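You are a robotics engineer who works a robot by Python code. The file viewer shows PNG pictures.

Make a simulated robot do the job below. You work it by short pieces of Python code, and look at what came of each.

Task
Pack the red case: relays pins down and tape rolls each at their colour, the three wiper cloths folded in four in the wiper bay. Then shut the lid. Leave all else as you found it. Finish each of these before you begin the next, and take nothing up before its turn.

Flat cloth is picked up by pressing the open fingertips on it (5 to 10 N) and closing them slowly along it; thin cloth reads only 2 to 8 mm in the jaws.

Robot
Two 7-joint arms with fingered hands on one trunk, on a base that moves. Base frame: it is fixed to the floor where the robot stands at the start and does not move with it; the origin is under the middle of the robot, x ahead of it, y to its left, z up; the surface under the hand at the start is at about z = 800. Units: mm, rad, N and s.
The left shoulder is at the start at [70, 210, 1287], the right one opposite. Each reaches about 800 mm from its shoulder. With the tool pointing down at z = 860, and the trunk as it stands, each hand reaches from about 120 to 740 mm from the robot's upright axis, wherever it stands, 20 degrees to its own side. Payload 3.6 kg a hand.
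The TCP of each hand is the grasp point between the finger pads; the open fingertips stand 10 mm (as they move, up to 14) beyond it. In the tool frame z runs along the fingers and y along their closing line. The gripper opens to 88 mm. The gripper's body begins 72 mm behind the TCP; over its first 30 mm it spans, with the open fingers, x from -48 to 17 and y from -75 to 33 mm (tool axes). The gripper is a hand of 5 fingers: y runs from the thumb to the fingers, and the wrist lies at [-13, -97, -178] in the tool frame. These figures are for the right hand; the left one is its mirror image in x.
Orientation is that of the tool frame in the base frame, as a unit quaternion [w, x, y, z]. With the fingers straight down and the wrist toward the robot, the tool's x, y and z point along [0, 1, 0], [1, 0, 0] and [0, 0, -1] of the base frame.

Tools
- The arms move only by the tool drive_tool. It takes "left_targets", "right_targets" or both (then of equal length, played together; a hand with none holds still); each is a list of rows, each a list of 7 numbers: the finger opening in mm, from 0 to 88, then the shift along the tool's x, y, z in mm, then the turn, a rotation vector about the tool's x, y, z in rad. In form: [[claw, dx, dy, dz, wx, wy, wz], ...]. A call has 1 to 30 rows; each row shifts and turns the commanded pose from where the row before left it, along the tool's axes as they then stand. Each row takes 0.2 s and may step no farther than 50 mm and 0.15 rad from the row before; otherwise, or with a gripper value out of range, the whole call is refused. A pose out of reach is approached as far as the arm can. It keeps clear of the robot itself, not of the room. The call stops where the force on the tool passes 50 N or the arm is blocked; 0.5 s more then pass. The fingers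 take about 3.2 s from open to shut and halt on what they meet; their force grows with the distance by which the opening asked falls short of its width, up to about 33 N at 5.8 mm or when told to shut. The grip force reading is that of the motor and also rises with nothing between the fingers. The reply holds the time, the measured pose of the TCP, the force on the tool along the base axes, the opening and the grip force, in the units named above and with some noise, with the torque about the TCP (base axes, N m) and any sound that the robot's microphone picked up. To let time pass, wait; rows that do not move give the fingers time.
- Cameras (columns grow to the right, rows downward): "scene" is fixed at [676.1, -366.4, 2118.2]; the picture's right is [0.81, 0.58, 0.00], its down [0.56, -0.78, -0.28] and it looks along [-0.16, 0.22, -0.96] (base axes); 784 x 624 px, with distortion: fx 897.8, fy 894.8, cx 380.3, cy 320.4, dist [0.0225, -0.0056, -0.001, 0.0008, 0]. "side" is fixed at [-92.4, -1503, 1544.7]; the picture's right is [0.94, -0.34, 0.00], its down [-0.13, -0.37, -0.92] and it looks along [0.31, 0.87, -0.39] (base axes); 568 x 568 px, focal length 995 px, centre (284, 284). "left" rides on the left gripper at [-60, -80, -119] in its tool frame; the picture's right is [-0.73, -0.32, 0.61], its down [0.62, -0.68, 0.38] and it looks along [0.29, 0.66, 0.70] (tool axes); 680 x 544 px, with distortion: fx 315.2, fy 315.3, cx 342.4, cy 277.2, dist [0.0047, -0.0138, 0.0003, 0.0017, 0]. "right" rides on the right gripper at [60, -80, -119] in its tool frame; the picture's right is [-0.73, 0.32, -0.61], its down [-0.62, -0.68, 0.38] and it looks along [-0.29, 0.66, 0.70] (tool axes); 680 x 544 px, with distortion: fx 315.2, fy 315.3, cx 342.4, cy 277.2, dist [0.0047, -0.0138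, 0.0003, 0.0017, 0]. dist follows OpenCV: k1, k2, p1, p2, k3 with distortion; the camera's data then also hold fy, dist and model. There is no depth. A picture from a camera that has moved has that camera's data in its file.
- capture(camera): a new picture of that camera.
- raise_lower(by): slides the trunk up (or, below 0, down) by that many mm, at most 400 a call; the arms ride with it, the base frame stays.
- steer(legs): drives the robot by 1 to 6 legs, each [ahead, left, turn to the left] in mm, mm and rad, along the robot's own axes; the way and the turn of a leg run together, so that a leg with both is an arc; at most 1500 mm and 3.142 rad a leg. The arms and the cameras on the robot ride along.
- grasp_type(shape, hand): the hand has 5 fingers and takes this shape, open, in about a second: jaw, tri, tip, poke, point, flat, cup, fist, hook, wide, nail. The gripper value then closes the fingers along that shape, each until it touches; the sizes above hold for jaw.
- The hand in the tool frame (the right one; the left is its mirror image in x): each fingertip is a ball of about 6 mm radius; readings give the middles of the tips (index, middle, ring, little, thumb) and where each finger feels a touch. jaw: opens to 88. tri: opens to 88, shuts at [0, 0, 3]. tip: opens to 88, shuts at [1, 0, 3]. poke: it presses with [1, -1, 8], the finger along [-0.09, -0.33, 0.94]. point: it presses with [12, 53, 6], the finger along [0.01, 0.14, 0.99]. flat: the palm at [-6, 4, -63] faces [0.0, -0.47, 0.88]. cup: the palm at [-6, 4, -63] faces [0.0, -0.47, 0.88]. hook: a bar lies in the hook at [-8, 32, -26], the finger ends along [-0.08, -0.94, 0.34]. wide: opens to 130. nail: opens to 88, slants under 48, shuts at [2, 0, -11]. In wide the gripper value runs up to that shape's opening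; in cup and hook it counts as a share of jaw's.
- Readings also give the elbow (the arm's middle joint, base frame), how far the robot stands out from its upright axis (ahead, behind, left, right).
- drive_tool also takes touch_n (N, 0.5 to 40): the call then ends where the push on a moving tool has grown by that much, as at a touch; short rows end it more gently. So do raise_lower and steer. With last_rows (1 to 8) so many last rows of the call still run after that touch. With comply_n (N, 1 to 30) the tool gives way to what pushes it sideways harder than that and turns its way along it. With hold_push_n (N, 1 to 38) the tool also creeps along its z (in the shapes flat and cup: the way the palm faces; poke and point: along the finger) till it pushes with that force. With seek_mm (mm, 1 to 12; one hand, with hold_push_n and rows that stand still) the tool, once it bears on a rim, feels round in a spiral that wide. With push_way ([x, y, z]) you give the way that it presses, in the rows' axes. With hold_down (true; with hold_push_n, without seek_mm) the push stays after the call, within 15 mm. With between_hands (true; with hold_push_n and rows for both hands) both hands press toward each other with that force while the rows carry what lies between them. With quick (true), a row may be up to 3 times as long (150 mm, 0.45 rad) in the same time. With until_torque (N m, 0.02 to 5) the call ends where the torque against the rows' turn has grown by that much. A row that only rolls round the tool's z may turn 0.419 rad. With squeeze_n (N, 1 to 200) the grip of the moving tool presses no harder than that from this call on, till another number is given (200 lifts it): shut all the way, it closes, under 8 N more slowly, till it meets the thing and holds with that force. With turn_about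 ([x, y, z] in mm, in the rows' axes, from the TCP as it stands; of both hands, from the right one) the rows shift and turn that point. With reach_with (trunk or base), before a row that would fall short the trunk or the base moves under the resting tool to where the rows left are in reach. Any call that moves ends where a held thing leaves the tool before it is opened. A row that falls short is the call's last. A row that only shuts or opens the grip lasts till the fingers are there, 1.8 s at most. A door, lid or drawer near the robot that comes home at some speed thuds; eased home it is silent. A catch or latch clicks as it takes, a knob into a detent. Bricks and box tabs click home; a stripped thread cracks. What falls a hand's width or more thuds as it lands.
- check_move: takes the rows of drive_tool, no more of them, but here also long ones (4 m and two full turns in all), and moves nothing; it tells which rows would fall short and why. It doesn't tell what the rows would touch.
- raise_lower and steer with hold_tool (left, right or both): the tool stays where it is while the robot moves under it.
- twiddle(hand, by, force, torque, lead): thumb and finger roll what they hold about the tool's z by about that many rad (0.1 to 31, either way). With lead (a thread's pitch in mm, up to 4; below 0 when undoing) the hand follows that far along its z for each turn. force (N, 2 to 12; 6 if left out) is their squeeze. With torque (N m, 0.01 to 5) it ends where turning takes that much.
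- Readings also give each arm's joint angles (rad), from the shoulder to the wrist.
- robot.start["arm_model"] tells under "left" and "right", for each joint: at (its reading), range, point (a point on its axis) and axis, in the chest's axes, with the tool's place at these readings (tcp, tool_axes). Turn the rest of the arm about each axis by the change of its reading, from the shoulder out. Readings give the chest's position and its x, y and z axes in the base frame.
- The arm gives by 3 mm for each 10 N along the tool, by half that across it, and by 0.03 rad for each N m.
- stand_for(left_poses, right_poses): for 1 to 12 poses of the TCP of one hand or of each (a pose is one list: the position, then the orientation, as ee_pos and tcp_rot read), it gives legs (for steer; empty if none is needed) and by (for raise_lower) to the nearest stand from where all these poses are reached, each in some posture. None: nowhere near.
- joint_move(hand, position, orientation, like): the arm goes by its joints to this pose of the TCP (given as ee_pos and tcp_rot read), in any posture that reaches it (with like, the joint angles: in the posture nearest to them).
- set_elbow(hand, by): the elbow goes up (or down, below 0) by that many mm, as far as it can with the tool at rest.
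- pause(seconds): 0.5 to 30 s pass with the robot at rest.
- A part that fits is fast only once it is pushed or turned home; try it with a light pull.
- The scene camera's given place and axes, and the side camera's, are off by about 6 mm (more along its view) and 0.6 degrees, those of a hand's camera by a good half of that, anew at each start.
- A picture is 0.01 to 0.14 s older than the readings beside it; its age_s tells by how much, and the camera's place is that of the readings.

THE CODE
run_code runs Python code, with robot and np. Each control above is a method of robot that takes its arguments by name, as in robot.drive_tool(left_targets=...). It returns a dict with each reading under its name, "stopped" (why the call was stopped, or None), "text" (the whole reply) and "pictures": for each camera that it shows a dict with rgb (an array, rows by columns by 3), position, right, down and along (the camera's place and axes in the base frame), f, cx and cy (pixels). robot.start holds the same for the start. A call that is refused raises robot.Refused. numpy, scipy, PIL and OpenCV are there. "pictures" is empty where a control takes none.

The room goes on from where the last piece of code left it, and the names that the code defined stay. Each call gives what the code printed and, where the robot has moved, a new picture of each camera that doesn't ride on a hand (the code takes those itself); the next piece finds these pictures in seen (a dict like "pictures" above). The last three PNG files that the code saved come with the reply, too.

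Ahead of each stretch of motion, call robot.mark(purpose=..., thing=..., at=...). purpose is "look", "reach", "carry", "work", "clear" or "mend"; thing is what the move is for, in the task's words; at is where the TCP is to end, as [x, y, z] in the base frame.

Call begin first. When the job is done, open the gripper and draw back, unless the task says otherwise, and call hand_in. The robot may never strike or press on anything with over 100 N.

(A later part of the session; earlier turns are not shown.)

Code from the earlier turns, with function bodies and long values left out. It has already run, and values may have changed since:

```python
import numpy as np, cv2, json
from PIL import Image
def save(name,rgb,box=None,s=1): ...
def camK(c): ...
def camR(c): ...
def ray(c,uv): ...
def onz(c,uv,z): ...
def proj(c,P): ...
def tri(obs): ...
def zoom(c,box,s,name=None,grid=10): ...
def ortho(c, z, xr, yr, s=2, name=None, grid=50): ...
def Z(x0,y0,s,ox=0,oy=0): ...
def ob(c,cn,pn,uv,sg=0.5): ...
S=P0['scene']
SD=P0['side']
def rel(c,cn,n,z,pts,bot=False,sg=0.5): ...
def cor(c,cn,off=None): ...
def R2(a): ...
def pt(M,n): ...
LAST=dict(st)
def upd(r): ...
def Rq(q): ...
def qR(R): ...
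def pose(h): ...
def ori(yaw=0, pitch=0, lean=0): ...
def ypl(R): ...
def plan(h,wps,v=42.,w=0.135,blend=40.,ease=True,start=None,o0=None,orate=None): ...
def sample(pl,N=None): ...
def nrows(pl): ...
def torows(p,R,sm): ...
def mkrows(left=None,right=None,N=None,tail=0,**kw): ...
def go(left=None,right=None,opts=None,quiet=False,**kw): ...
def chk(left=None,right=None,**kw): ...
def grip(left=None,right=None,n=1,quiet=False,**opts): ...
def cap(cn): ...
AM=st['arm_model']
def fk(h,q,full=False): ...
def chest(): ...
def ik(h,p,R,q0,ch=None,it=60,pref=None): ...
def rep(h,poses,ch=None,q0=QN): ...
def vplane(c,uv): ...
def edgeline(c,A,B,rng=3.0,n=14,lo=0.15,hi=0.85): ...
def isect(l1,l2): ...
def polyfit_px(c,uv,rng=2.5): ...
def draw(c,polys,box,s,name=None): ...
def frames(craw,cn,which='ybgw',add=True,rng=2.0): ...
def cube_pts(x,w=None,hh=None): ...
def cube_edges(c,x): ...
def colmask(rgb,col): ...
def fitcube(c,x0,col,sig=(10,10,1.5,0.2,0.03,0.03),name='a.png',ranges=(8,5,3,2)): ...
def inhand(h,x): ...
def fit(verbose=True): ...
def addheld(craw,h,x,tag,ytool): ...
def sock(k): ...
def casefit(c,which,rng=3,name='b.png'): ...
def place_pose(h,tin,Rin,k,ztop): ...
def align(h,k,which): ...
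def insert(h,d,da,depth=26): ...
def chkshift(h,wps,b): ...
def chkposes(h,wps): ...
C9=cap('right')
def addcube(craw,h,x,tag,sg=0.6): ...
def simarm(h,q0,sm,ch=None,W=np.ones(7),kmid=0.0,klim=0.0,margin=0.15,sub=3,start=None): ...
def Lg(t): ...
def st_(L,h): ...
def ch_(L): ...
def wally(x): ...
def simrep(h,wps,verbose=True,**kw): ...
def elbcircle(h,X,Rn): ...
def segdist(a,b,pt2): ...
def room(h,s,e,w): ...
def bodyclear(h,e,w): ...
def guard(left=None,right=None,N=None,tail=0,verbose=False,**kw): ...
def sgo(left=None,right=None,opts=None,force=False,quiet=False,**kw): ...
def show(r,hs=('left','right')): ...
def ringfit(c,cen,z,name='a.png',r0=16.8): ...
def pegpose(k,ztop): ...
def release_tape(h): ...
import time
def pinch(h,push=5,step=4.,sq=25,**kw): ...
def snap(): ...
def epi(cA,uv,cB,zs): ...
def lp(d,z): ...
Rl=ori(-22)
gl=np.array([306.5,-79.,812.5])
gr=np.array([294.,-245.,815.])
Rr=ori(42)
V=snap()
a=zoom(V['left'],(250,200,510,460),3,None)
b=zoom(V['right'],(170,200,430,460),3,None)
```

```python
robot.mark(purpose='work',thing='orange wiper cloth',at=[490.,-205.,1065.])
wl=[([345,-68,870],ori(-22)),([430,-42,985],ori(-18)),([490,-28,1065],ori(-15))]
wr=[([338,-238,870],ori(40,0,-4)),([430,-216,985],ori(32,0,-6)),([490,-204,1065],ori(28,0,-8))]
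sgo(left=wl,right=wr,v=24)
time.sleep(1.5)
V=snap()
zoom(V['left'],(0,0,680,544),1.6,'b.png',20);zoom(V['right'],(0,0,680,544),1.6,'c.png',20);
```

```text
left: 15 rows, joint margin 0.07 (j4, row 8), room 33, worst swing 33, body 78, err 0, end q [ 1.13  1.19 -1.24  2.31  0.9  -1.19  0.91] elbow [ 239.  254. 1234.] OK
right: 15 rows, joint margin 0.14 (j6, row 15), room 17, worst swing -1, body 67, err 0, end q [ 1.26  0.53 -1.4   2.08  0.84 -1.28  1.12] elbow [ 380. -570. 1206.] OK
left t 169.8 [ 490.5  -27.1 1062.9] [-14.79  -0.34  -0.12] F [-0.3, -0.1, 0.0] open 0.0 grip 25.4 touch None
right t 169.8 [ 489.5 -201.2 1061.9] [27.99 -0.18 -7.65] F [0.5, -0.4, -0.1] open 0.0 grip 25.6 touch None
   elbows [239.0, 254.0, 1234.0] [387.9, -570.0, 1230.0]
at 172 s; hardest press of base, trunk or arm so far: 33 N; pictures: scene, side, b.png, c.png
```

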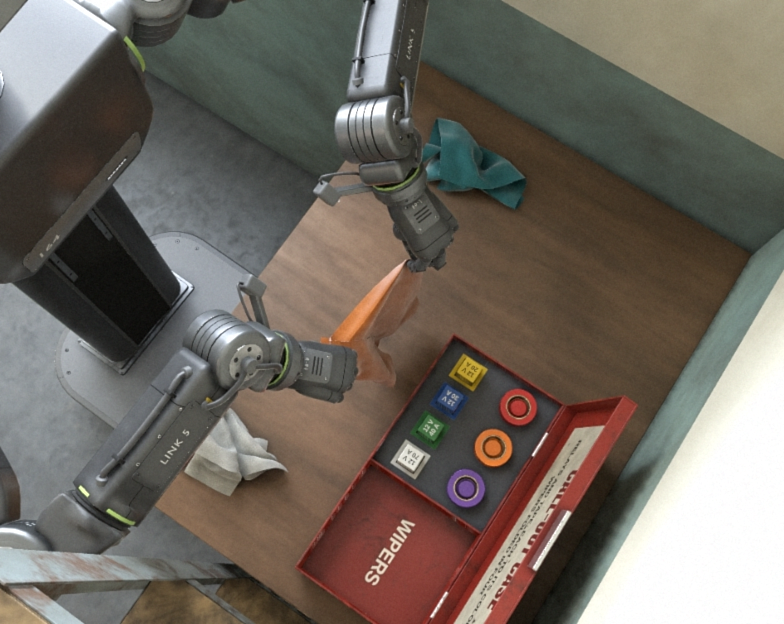

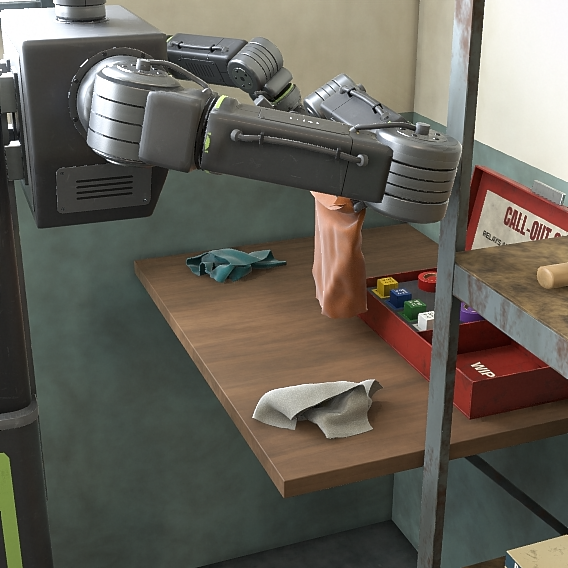

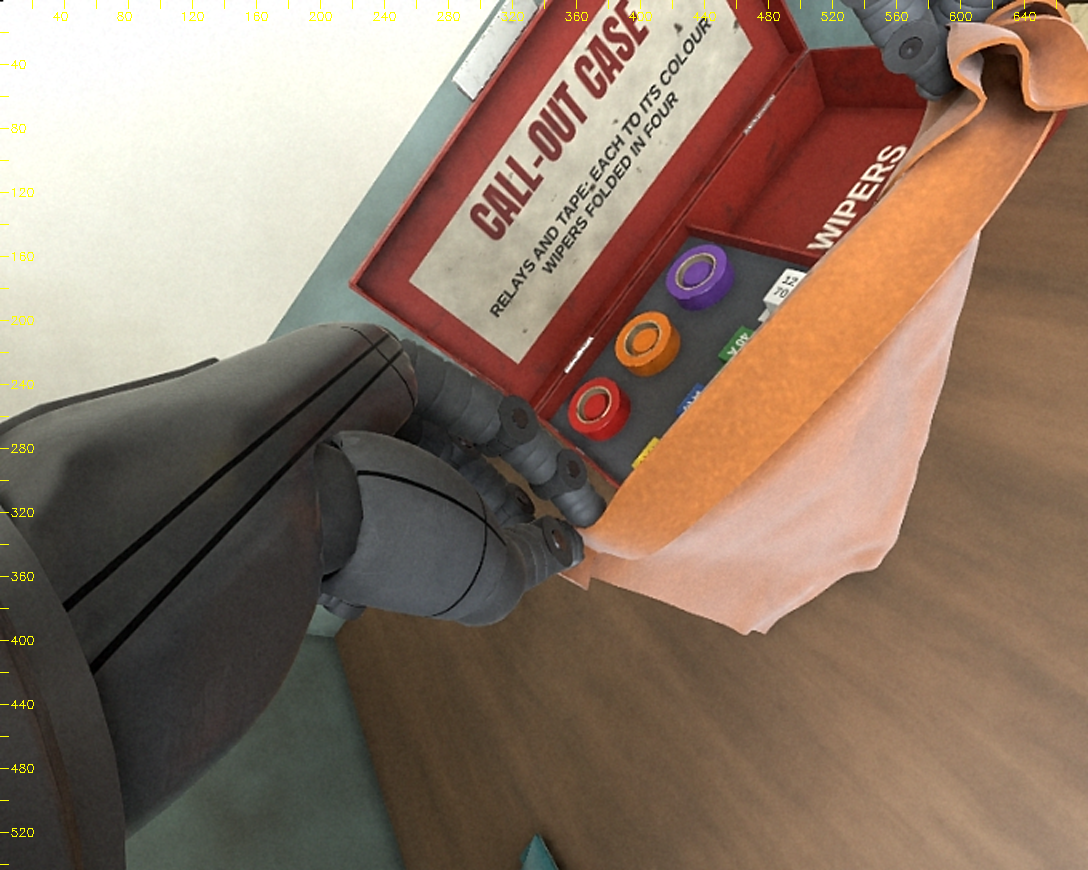

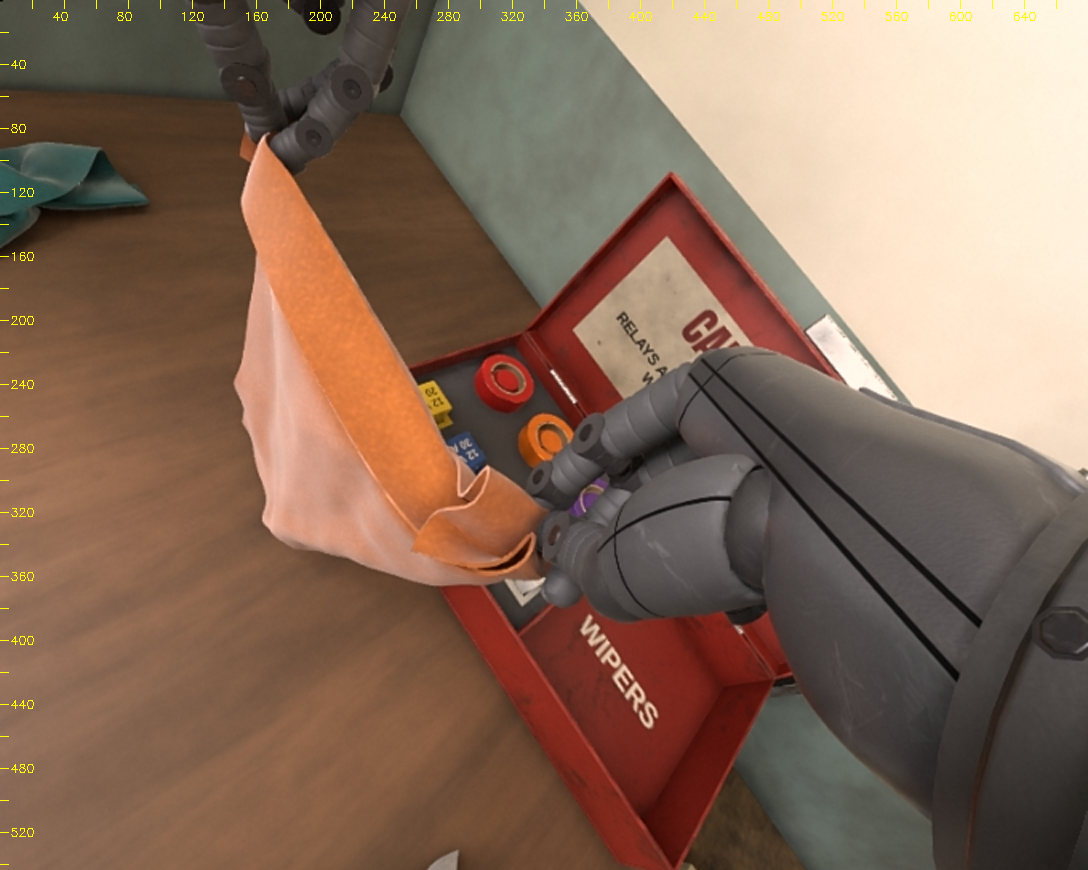

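```python
a=zoom(V['scene'],(305,245,455,405),5,None);b=zoom(V['side'],(270,170,420,330),5,None)
Image.fromarray(np.hstack([a,b])).save('a.png')
zoom(V['right'],(120,160,400,400),4,'c.png',20);
for uv in [(394,385),(416,305),(391,340)]:
    print(uv,[(P.tolist(),u.tolist()) for z,(P,u) in epi(V['scene'],uv,V['side'],[820,840,860,880]).items()])
```

```text
(394, 385) [([537.0, -134.0, 820.0], [362.0, 328.0]), ([540.0, -138.0, 840.0], [364.0, 318.0]), ([542.0, -141.0, 860.0], [367.0, 308.0]), ([544.0, -145.0, 880.0], [369.0, 297.0])]
(416, 305) [([493.0, -14.0, 820.0], [311.0, 304.0]), ([495.0, -19.0, 840.0], [314.0, 294.0]), ([498.0, -24.0, 860.0], [317.0, 285.0]), ([501.0, -30.0, 880.0], [319.0, 275.0])]
(391, 340) [([494.0, -81.0, 820.0], [326.0, 319.0]), ([496.0, -85.0, 840.0], [328.0, 309.0]), ([499.0, -89.0, 860.0], [331.0, 299.0]), ([502.0, -94.0, 880.0], [334.0, 289.0])]
at 172 s; hardest press of base, trunk or arm so far: 33 N; pictures: a.png, c.png
```

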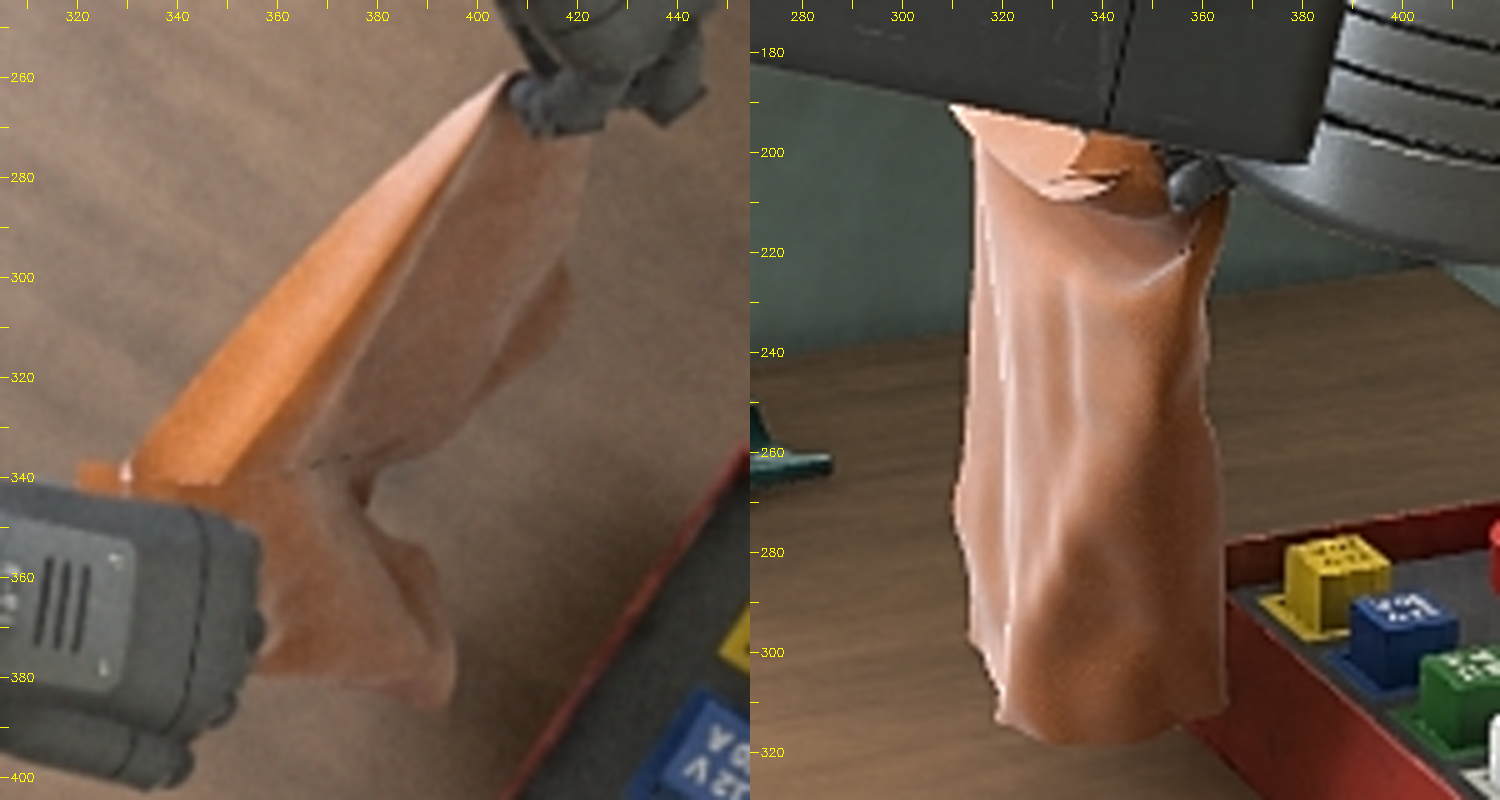

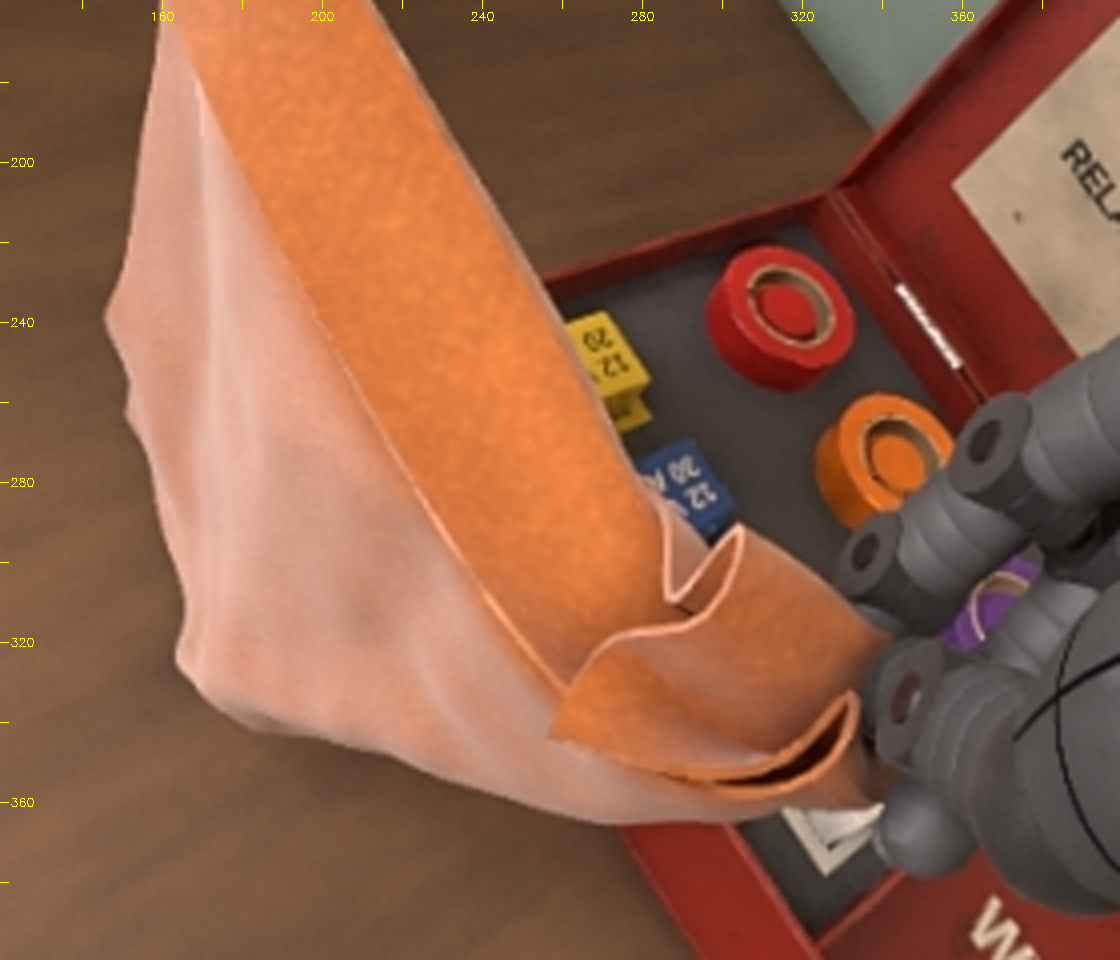

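```python
wl=[([480,-30,1150],ori(-22))]
wr=[([474,-170,1030],ori(26,4,-18)),([462,-128,1008],ori(24,8,-26))]
guard(left=wl,right=wr,v=20,verbose=True)
```

```text
left: 7 rows, joint margin 0.12 (j6, row 7), room 34, worst swing 32, body 159, err 0, end q [ 1.31  1.21 -1.11  2.34  1.23 -1.3   0.73] elbow [ 241.  259. 1263.] OK
    [ 489.  -27. 1072.] [-16.  -0.  -0.] [ 1.14  1.19 -1.23  2.32  0.93 -1.21  0.9 ] [ 241.  255. 1236.]
    [ 488.  -28. 1087.] [-17.  -0.  -0.] [ 1.18  1.2  -1.21  2.33  0.99 -1.22  0.87] [ 241.  257. 1242.]
    [ 486.  -28. 1103.] [-18.  -0.  -0.] [ 1.21  1.21 -1.18  2.34  1.05 -1.24  0.83] [ 240.  257. 1247.]
    [ 484.  -29. 1119.] [-19.  -0.  -0.] [ 1.24  1.21 -1.16  2.34  1.11 -1.26  0.8 ] [ 240.  258. 1253.]
    [ 482.  -29. 1134.] [-21.  -0.  -0.] [ 1.28  1.21 -1.14  2.34  1.17 -1.28  0.77] [ 241.  259. 1258.]
    [ 481.  -30. 1145.] [-22.  -0.  -0.] [ 1.3   1.21 -1.12  2.34  1.21 -1.29  0.74] [ 241.  259. 1262.]
    [ 480.  -30. 1150.] [-22.  -0.  -0.] [ 1.31  1.21 -1.11  2.34  1.23 -1.3   0.73] [ 241.  259. 1263.]
right: 7 rows, joint margin 0.23 (j6, row 1), room 15, worst swing -5, body 97, err 0, end q [ 1.06  0.46 -1.52  2.05  0.44 -0.97  1.47] elbow [ 366. -549. 1145.] NOT OK
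    [ 486. -195. 1055.] [ 28.   1. -10.] [ 1.34  0.53 -1.52  2.09  0.82 -1.18  1.23] [ 386. -569. 1222.]
    [ 481. -184. 1044.] [ 27.   2. -13.] [ 1.28  0.53 -1.52  2.1   0.75 -1.13  1.28] [ 382. -569. 1206.]
    [ 475. -171. 1033.] [ 26.   4. -17.] [ 1.22  0.52 -1.52  2.1   0.67 -1.08  1.34] [ 378. -568. 1190.]
    [ 471. -157. 1024.] [ 25.   5. -20.] [ 1.16  0.51 -1.52  2.09  0.6  -1.04  1.38] [ 374. -563. 1175.]
    [ 466. -143. 1016.] [ 25.   7. -23.] [ 1.11  0.48 -1.52  2.07  0.52 -1.    1.43] [ 371. -556. 1160.]
    [ 463. -132. 1010.] [ 24.   8. -25.] [ 1.07  0.46 -1.52  2.06  0.46 -0.98  1.46] [ 367. -551. 1150.]
    [ 462. -128. 1008.] [ 24.   8. -26.] [ 1.06  0.46 -1.52  2.05  0.44 -0.97  1.47] [ 366. -549. 1145.]
at 172 s; hardest press of base, trunk or arm so far: 33 N; pictures: none, as the robot has not moved
```

```python
c9=cor(C9,'right');Sc=cor(S,'scene');Sd=cor(SD,'side')
def cross2(a,b):
    (o1,d1),(o2,d2)=a,b;t=np.linalg.solve(np.c_[d1,-d2],o2-o1);return (o1+t[0]*d1).round(0)
z=Z(0,430,3.5)
sA=vplane(Sc,z(200,421));sB=vplane(Sc,z(300,526));sC=vplane(Sc,z(300,570))
r1=vplane(c9,np.array([600,679])/1.5);r2=vplane(c9,np.array([690,592])/1.5)
dA=vplane(Sd,(446,140));dB=vplane(Sd,(462.5,140));dC=vplane(Sd,(473.5,140))
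print('xmin,ymax',cross2(sA,r1),cross2(sA,dA),cross2(r1,dA))
print('xmax,ymax',cross2(sB,r2),'xmax,ymin',cross2(sC,dC))
```

```text
xmin,ymax [ 455. -503.] [ 474. -492.] [ 462. -514.]
xmax,ymax [ 494. -504.] xmax,ymin [ 499. -512.]
at 172 s; hardest press of base, trunk or arm so far: 33 N; pictures: none, as the robot has not moved
```

```python
def room(h,s,e,w):
    if h=='left': return min(wally(e[0])-e[1]-52,wally(w[0])-w[1]-48)
    best=1e9
    for q,rad in [(a,48) for a in np.linspace(s,e,8)]+[(e,52)]+[(a,44) for a in np.linspace(e,w,12)]:
        dx=max(455-q[0],0);dy=max(q[1]+500,0);best=min(best,np.hypot(dx,dy)-rad)
    return best
sgo(left=wl,right=wr,v=20,force=True)
robot.mark(purpose='clear',thing='orange wiper cloth',at=[440.,-200.,990.])
grip(right=44,quiet=True)
p,R=pose('right')
sgo(right=[([445,-185,995],R,44),([425,-225,950],ori(35,15,-22),44)],v=24)
time.sleep(2.5)
V=snap()
zoom(V['left'],(0,0,680,544),1.6,'b.png',20);zoom(V['right'],(0,0,680,544),1.6,'c.png',20);
a=zoom(V['scene'],(305,215,485,395),4.4,None);b=zoom(V['side'],(250,120,430,300),4.4,None)
Image.fromarray(np.hstack([a,b])).save('a.png')
```

```text
left: 7 rows, joint margin 0.12 (j6, row 7), room 34, worst swing 32, body 159, err 0, end q [ 1.31  1.21 -1.11  2.34  1.23 -1.3   0.73] elbow [ 241.  259. 1263.] OK
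right: 7 rows, joint margin 0.23 (j6, row 1), room 17, worst swing -12, body 97, err 0, end q [ 1.06  0.46 -1.52  2.05  0.44 -0.97  1.47] elbow [ 366. -549. 1145.] OK
left t 174.8 [ 480.   -30.4 1149.7] [-22.08   0.03   0.16] F [-0.4, 0.3, -1.4] open 0.0 grip 24.9 touch None
right t 174.8 [ 462.2 -128.3 1007.9] [ 24.08   7.84 -25.99] F [1.1, -0.2, 0.8] open 0.0 grip 25.7 touch None
   elbows [239.0, 258.0, 1263.0] [365.0, -550.0, 1146.0]
right: 7 rows, joint margin 0.32 (j4, row 4), room 42, worst swing -10, body 101, err 0, end q [ 0.92  0.82 -1.62  2.17  0.2  -0.59  1.32] elbow [ 296. -645. 1145.] OK
right t 178.1 [ 424.8 -225.4  949.7] [ 34.89  15.02 -21.96] F [1.4, -0.4, 0.7] open 43.7 grip 0.0 touch None
   elbows [239.0, 258.0, 1263.0] [295.0, -646.0, 1143.0]
at 181 s; hardest press of base, trunk or arm so far: 33 N; pictures: scene, side, b.png, c.png, a.png
```

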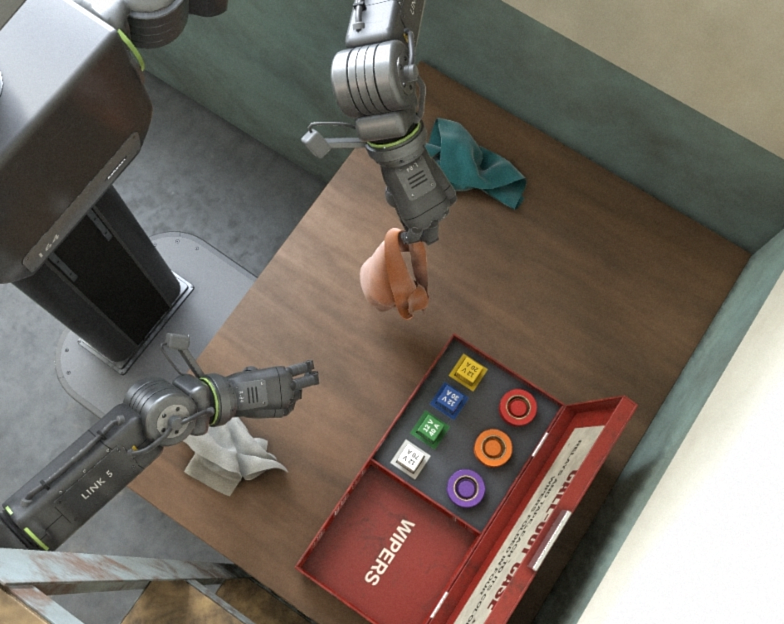

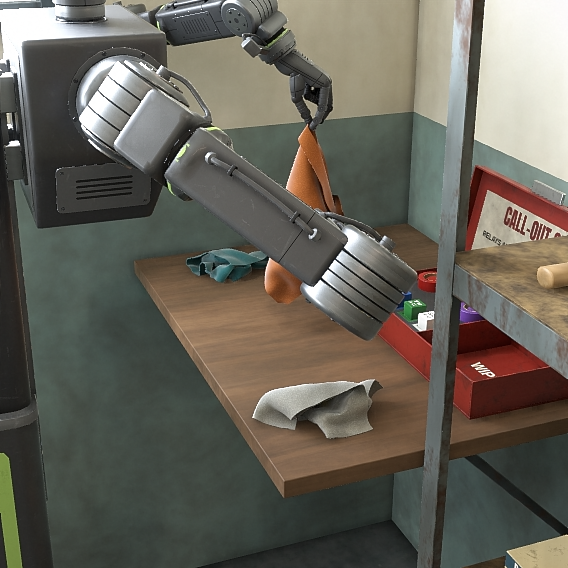

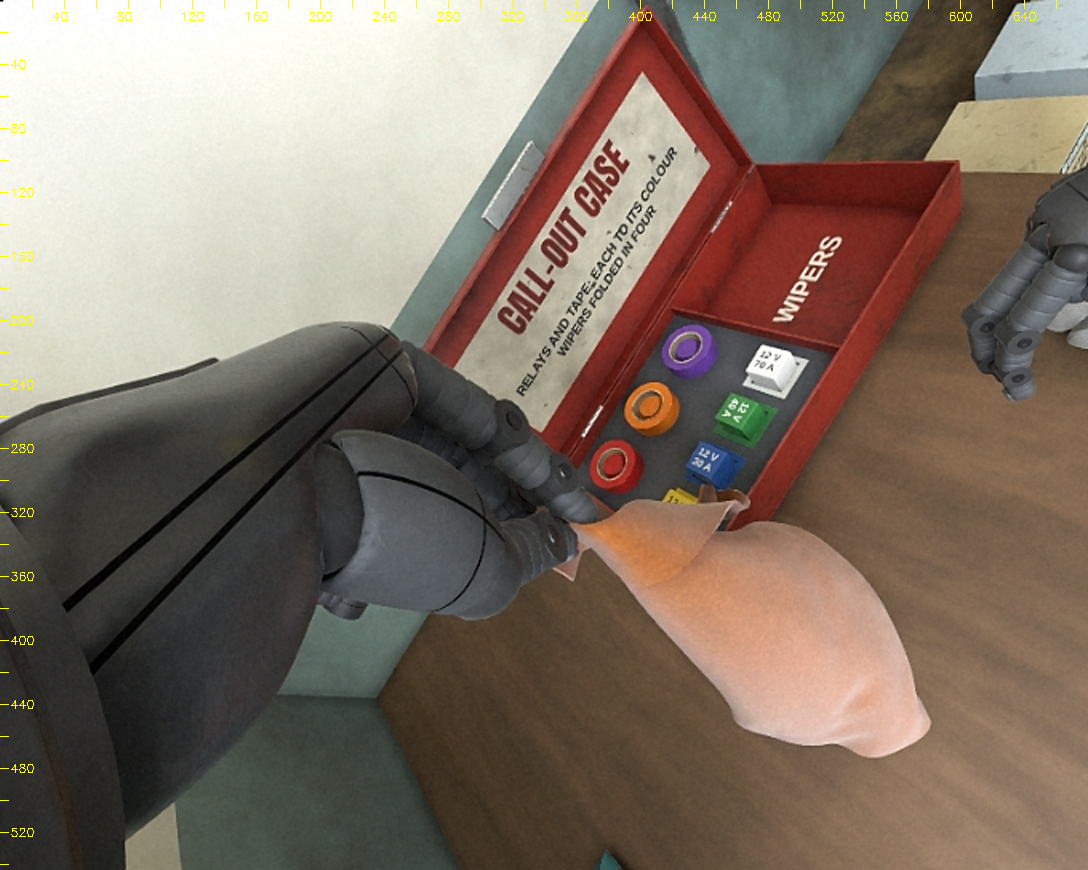

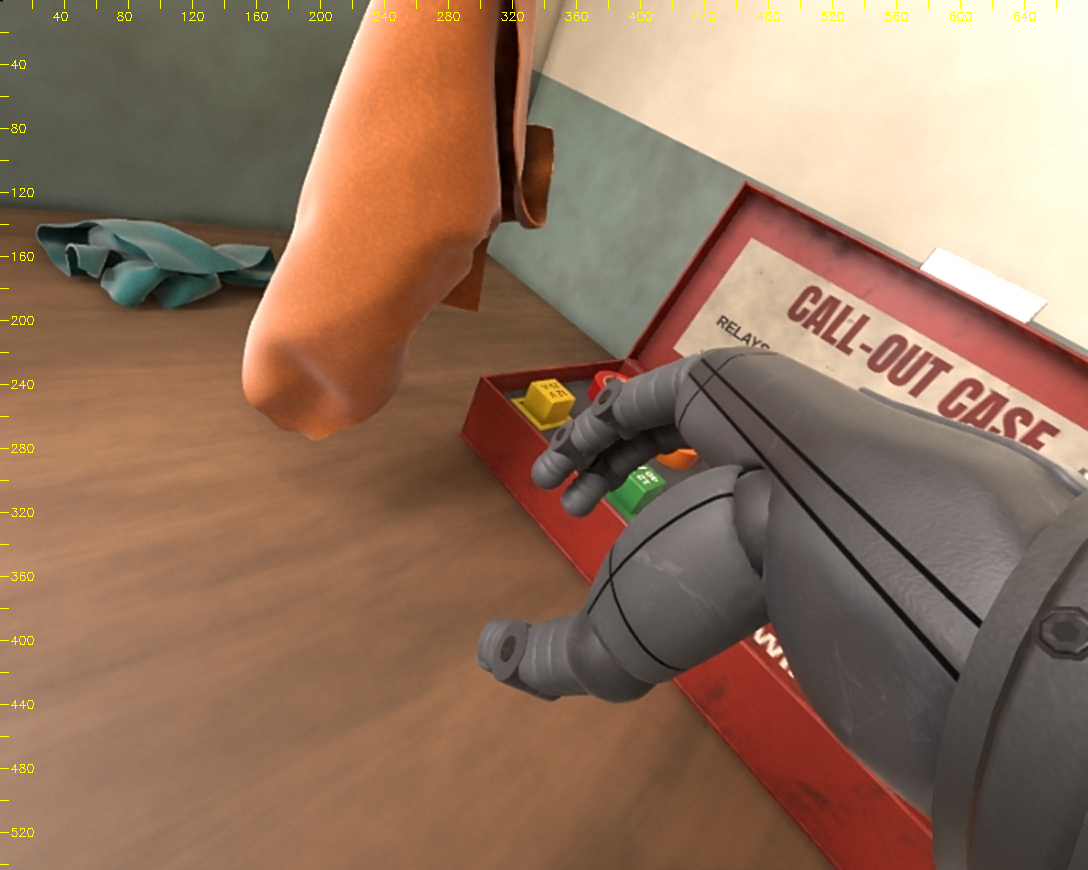

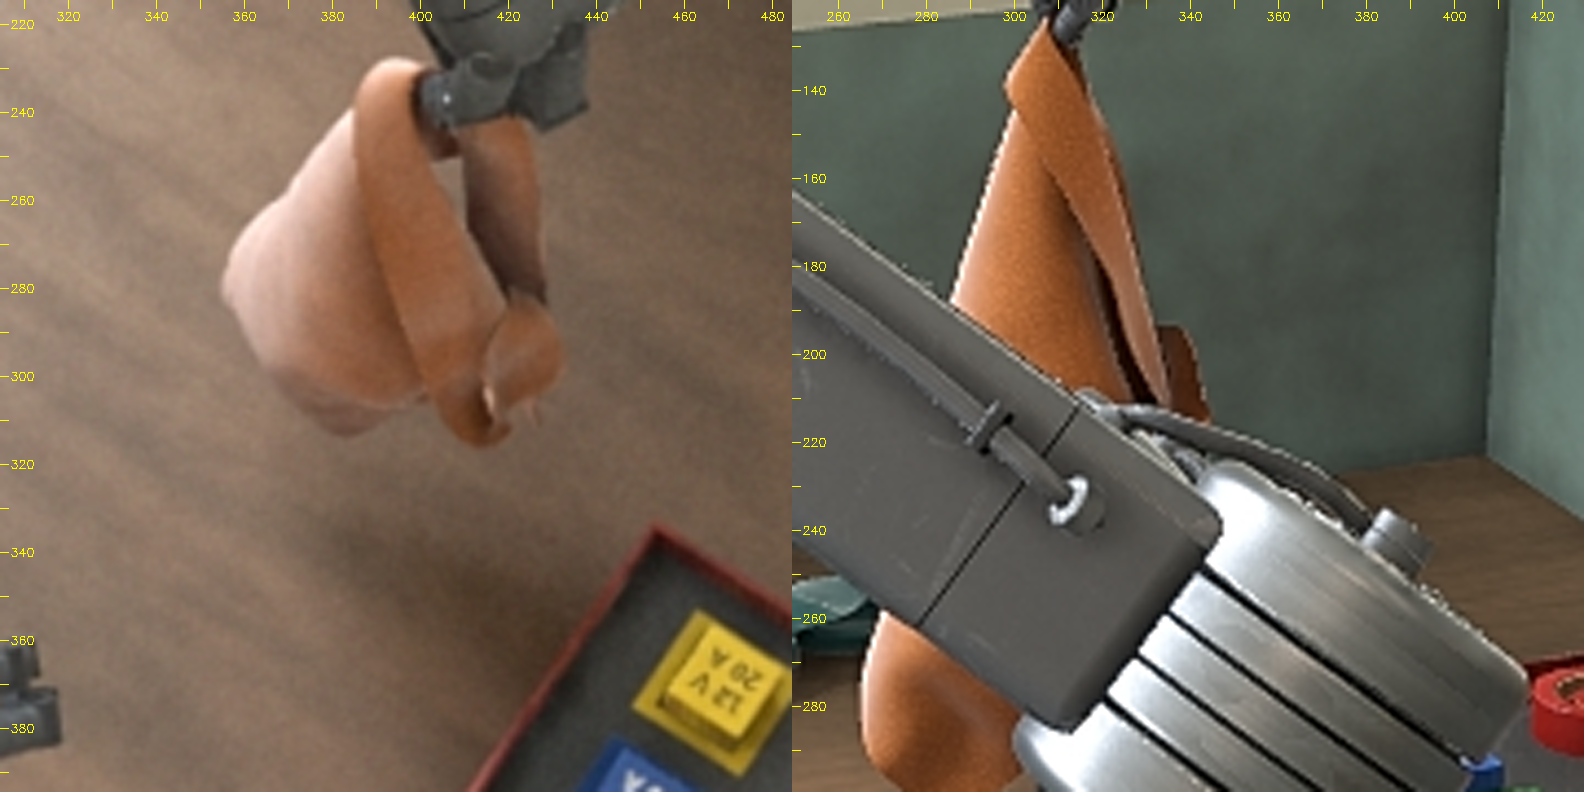

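```python
V=snap()
zoom(V['right'],(240,0,400,220),5.5,'a.png',10);zoom(V['left'],(370,280,510,400),7,'b.png',10);zoom(V['scene'],(370,220,450,330),10,'c.png',10)
for uv in [(345,80),(340,141),(299,193),(197,273),(152,240),(310,140)]:
    print(uv)
    d=ray(V['right'],np.array(uv,float))[0]
    for t in (240,280,320,360):
        P=V['right']['position']+t*d;print('   ',P.round(0),proj(V['scene'],P).round(0),proj(V['left'],P).round(0),proj(V['side'],P).round(0))
```

```text
(345, 80)
    [ 489.  -99. 1041.] [382. 305.] [482. 287.] [330. 199.]
    [ 516.  -70. 1038.] [412. 300.] [432. 305.] [338. 194.]
    [ 543.  -40. 1035.] [443. 294.] [389. 320.] [346. 189.]
    [ 570.  -11. 1032.] [473. 289.] [354. 333.] [354. 184.]
(340, 141)
    [ 493. -110. 1007.] [379. 321.] [498. 289.] [334. 221.]
    [521. -82. 998.] [409. 318.] [454. 305.] [343. 219.]
    [548. -55. 989.] [438. 316.] [418. 319.] [352. 217.]
    [576. -27. 980.] [466. 313.] [387. 330.] [360. 215.]
(299, 193)
    [ 473. -109.  965.] [367. 321.] [532. 317.] [322. 247.]
    [497. -82. 950.] [394. 318.] [493. 334.] [329. 248.]
    [521. -54. 934.] [419. 315.] [460. 348.] [336. 250.]
    [546. -26. 918.] [445. 313.] [433. 360.] [343. 251.]
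(197, 273)
    [ 406. -111.  903.] [329. 307.] [626. 375.] [283. 288.]
    [419. -83. 877.] [349. 303.] [592. 396.] [285. 295.]
    [432. -56. 851.] [367. 299.] [564. 413.] [287. 302.]
    [445. -29. 825.] [385. 295.] [540. 427.] [289. 308.]
(152, 240)
    [384. -90. 918.] [325. 284.] [645. 413.] [266. 276.]
    [393. -59. 894.] [344. 276.] [609. 438.] [266. 282.]
    [403. -28. 871.] [362. 269.] [578. 459.] [265. 287.]
    [412.   3. 847.] [379. 261.] [552. 477.] [265. 292.]
(310, 140)
    [ 477.  -98. 1000.] [375. 309.] [510. 313.] [322. 224.]
    [502. -68. 990.] [403. 304.] [466. 332.] [330. 222.]
    [528. -39. 980.] [431. 299.] [429. 347.] [337. 221.]
    [553.  -9. 970.] [459. 295.] [398. 359.] [343. 219.]
at 182 s; hardest press of base, trunk or arm so far: 33 N; pictures: a.png, b.png, c.png
```

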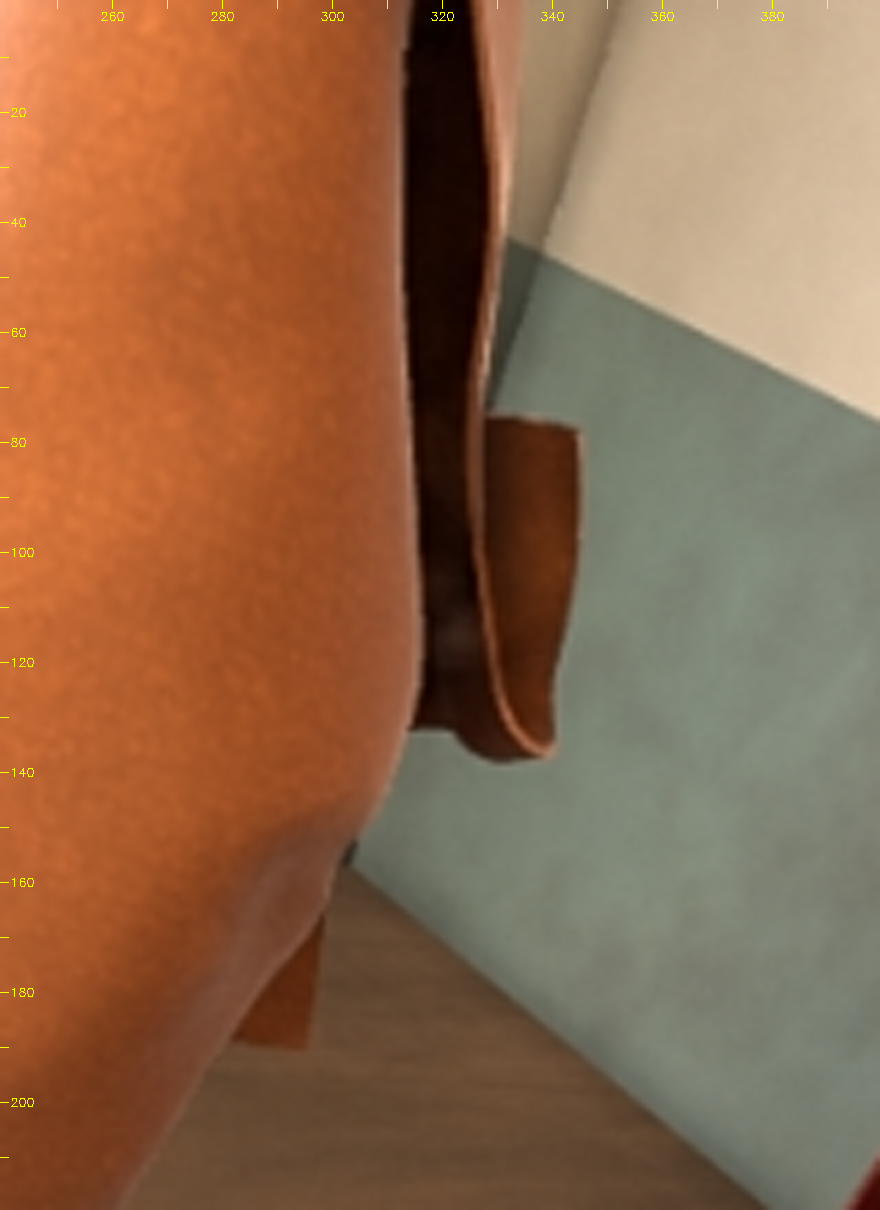

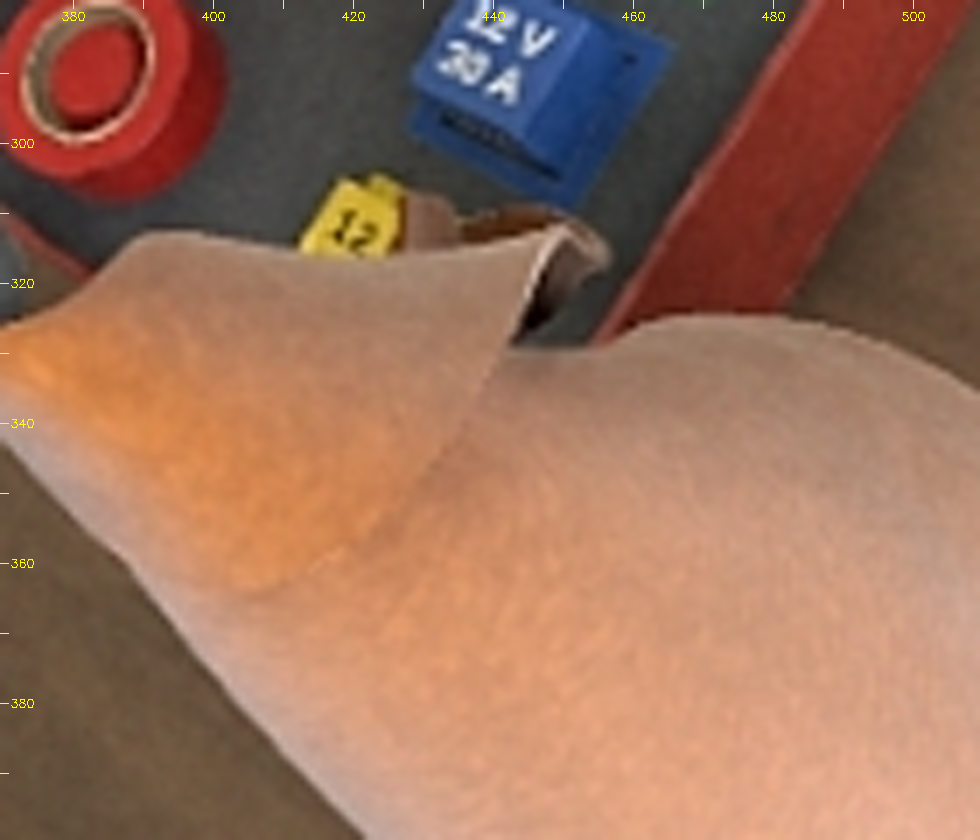

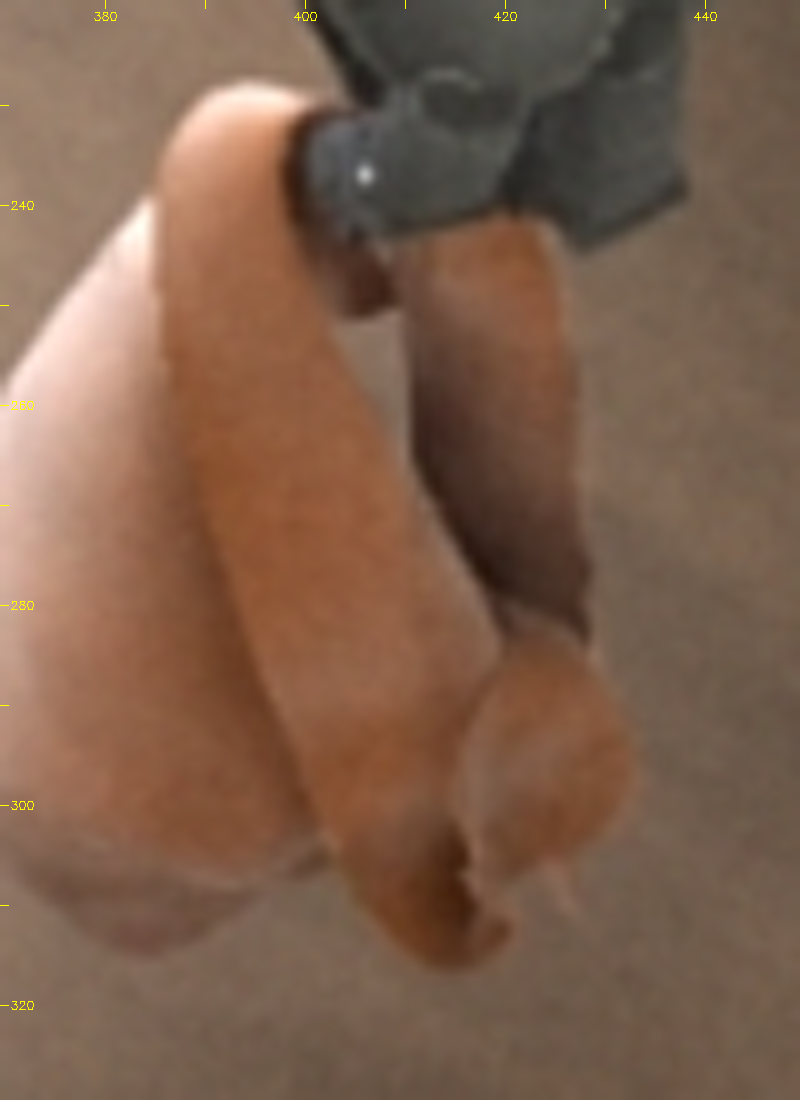

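```python
B,e=tri([(V['right'],np.array([345.,77.5])),(V['left'],np.array([427.3,307.3]))]);print('B',B.round(1),e,proj(V['scene'],B).round(0),proj(V['side'],B).round(0))
F,e=tri([(V['right'],np.array([340.,136.])),(V['left'],np.array([456.,317.]))]);print('fold',F.round(1),e,proj(V['scene'],F).round(0))
for uv in [(326,76),(326,50)]:
    d=ray(V['right'],np.array(uv,float))[0]
    for t in (260,270,280,290,300,320):
        P=V['right']['position']+t*d;print('   ',P.round(0),proj(V['scene'],P).round(0),proj(V['left'],P).round(0))
Rb=ori(25,0,-55)
pre=B-Rb.apply([0,0,55])
guard(right=[(pre,Rb,30)],v=24,verbose=True);guard(right=[(pre,Rb,30),(B+Rb.apply([0,0,10]),Rb,30)],v=24)
```

```text
B [ 517.7  -66.6 1039.3] [array([-0.4,  0. ]), array([-0.2, -0.4])] [415. 298.] [338. 192.]
fold [517.1 -77.4 999.1] [array([-6.3,  0.1]), array([-2.3, -5.5])] [409. 314.]
    [ 492.  -76. 1037.] [395. 294.] [462. 313.]
    [ 499.  -68. 1036.] [402. 292.] [449. 318.]
    [ 505.  -61. 1035.] [410. 290.] [437. 323.]
    [ 512.  -53. 1035.] [417. 289.] [426. 327.]
    [ 518.  -45. 1034.] [425. 287.] [415. 331.]
    [ 531.  -30. 1032.] [440. 284.] [395. 339.]
    [ 489.  -72. 1051.] [394. 286.] [456. 314.]
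    [ 495.  -64. 1051.] [402. 284.] [443. 319.]
    [ 502.  -56. 1050.] [409. 283.] [430. 324.]
    [ 508.  -49. 1050.] [417. 281.] [418. 329.]
    [ 514.  -41. 1050.] [425. 279.] [406. 333.]
    [ 527.  -25. 1049.] [440. 275.] [384. 342.]
right: 10 rows, joint margin 0.36 (j4, row 1), room -9, worst swing -13, body 105, err 0, end q [ 1.43  0.44 -1.77  1.66  1.44 -0.23  1.14] elbow [ 399. -546. 1238.] NOT OK
    [ 432. -218.  957.] [ 34.  14. -24.] [ 0.95  0.8  -1.62  2.16  0.27 -0.58  1.32] [ 304. -640. 1148.]
    [ 445. -204.  972.] [ 32.  13. -28.] [ 1.01  0.76 -1.62  2.11  0.39 -0.56  1.34] [ 318. -631. 1156.]
    [ 458. -190.  986.] [ 31.  11. -32.] [ 1.07  0.72 -1.62  2.06  0.5  -0.52  1.35] [ 332. -621. 1164.]
    [ 471. -176. 1000.] [ 30.   9. -36.] [ 1.13  0.68 -1.62  2.01  0.62 -0.49  1.35] [ 345. -611. 1174.]
    [ 484. -163. 1014.] [ 28.   8. -40.] [ 1.18  0.64 -1.64  1.95  0.74 -0.45  1.35] [ 357. -599. 1184.]
    [ 497. -149. 1028.] [ 27.   6. -44.] [ 1.24  0.59 -1.66  1.88  0.87 -0.4   1.34] [ 369. -588. 1196.]
    [ 511. -135. 1043.] [ 26.   4. -48.] [ 1.3   0.55 -1.69  1.81  1.01 -0.35  1.32] [ 380. -575. 1209.]
    [ 524. -121. 1057.] [ 26.   2. -51.] [ 1.37  0.5  -1.73  1.74  1.19 -0.28  1.27] [ 390. -561. 1224.]
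    [ 533. -112. 1067.] [ 25.   1. -54.] [ 1.42  0.46 -1.77  1.69  1.36 -0.24  1.19] [ 397. -550. 1235.]
    [ 537. -107. 1071.] [ 25.  -0. -55.] [ 1.43  0.44 -1.77  1.66  1.44 -0.23  1.14] [ 399. -546. 1238.]
right: 13 rows, joint margin 0.35 (j4, row 1), room -8, worst swing -12, body 91, err 0, end q [ 1.24  0.32 -1.66  1.6   1.05 -0.31  1.39] elbow [ 396. -509. 1185.] NOT OK
at 182 s; hardest press of base, trunk or arm so far: 33 N; pictures: none, as the robot has not moved
```

```python
import time
S=snap()
zoom(S['scene'],(0,0,784,624),1.5,'a.png',grid=0)
Image.fromarray(np.hstack([S['left']['rgb'],S['right']['rgb']])).save('b.png')
zoom(S['side'],(0,0,568,568),2,'c.png',grid=0)
print(LAST['left_joint angles'],LAST['right_joint angles'])
print(np.array(AM['left']['range']),np.array(AM['right']['range']))
```

```text
[1.295, 1.218, -1.094, 2.344, 1.23, -1.3, 0.735] [0.911, 0.822, -1.616, 2.185, 0.197, -0.606, 1.318]
[[-1.15192  2.96706]
 [-0.40143  2.56563]
 [-2.56563  2.56563]
 [ 0.03491  2.51327]
 [-2.86234  2.86234]
 [-1.41372  1.41372]
 [-3.00197  3.00197]] [[-1.15192  2.96706]
 [-0.40143  2.56563]
 [-2.56563  2.56563]
 [ 0.03491  2.51327]
 [-2.86234  2.86234]
 [-1.41372  1.41372]
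 [-3.00197  3.00197]]
at 182 s; hardest press of base, trunk or arm so far: 33 N; pictures: a.png, b.png, c.png
```

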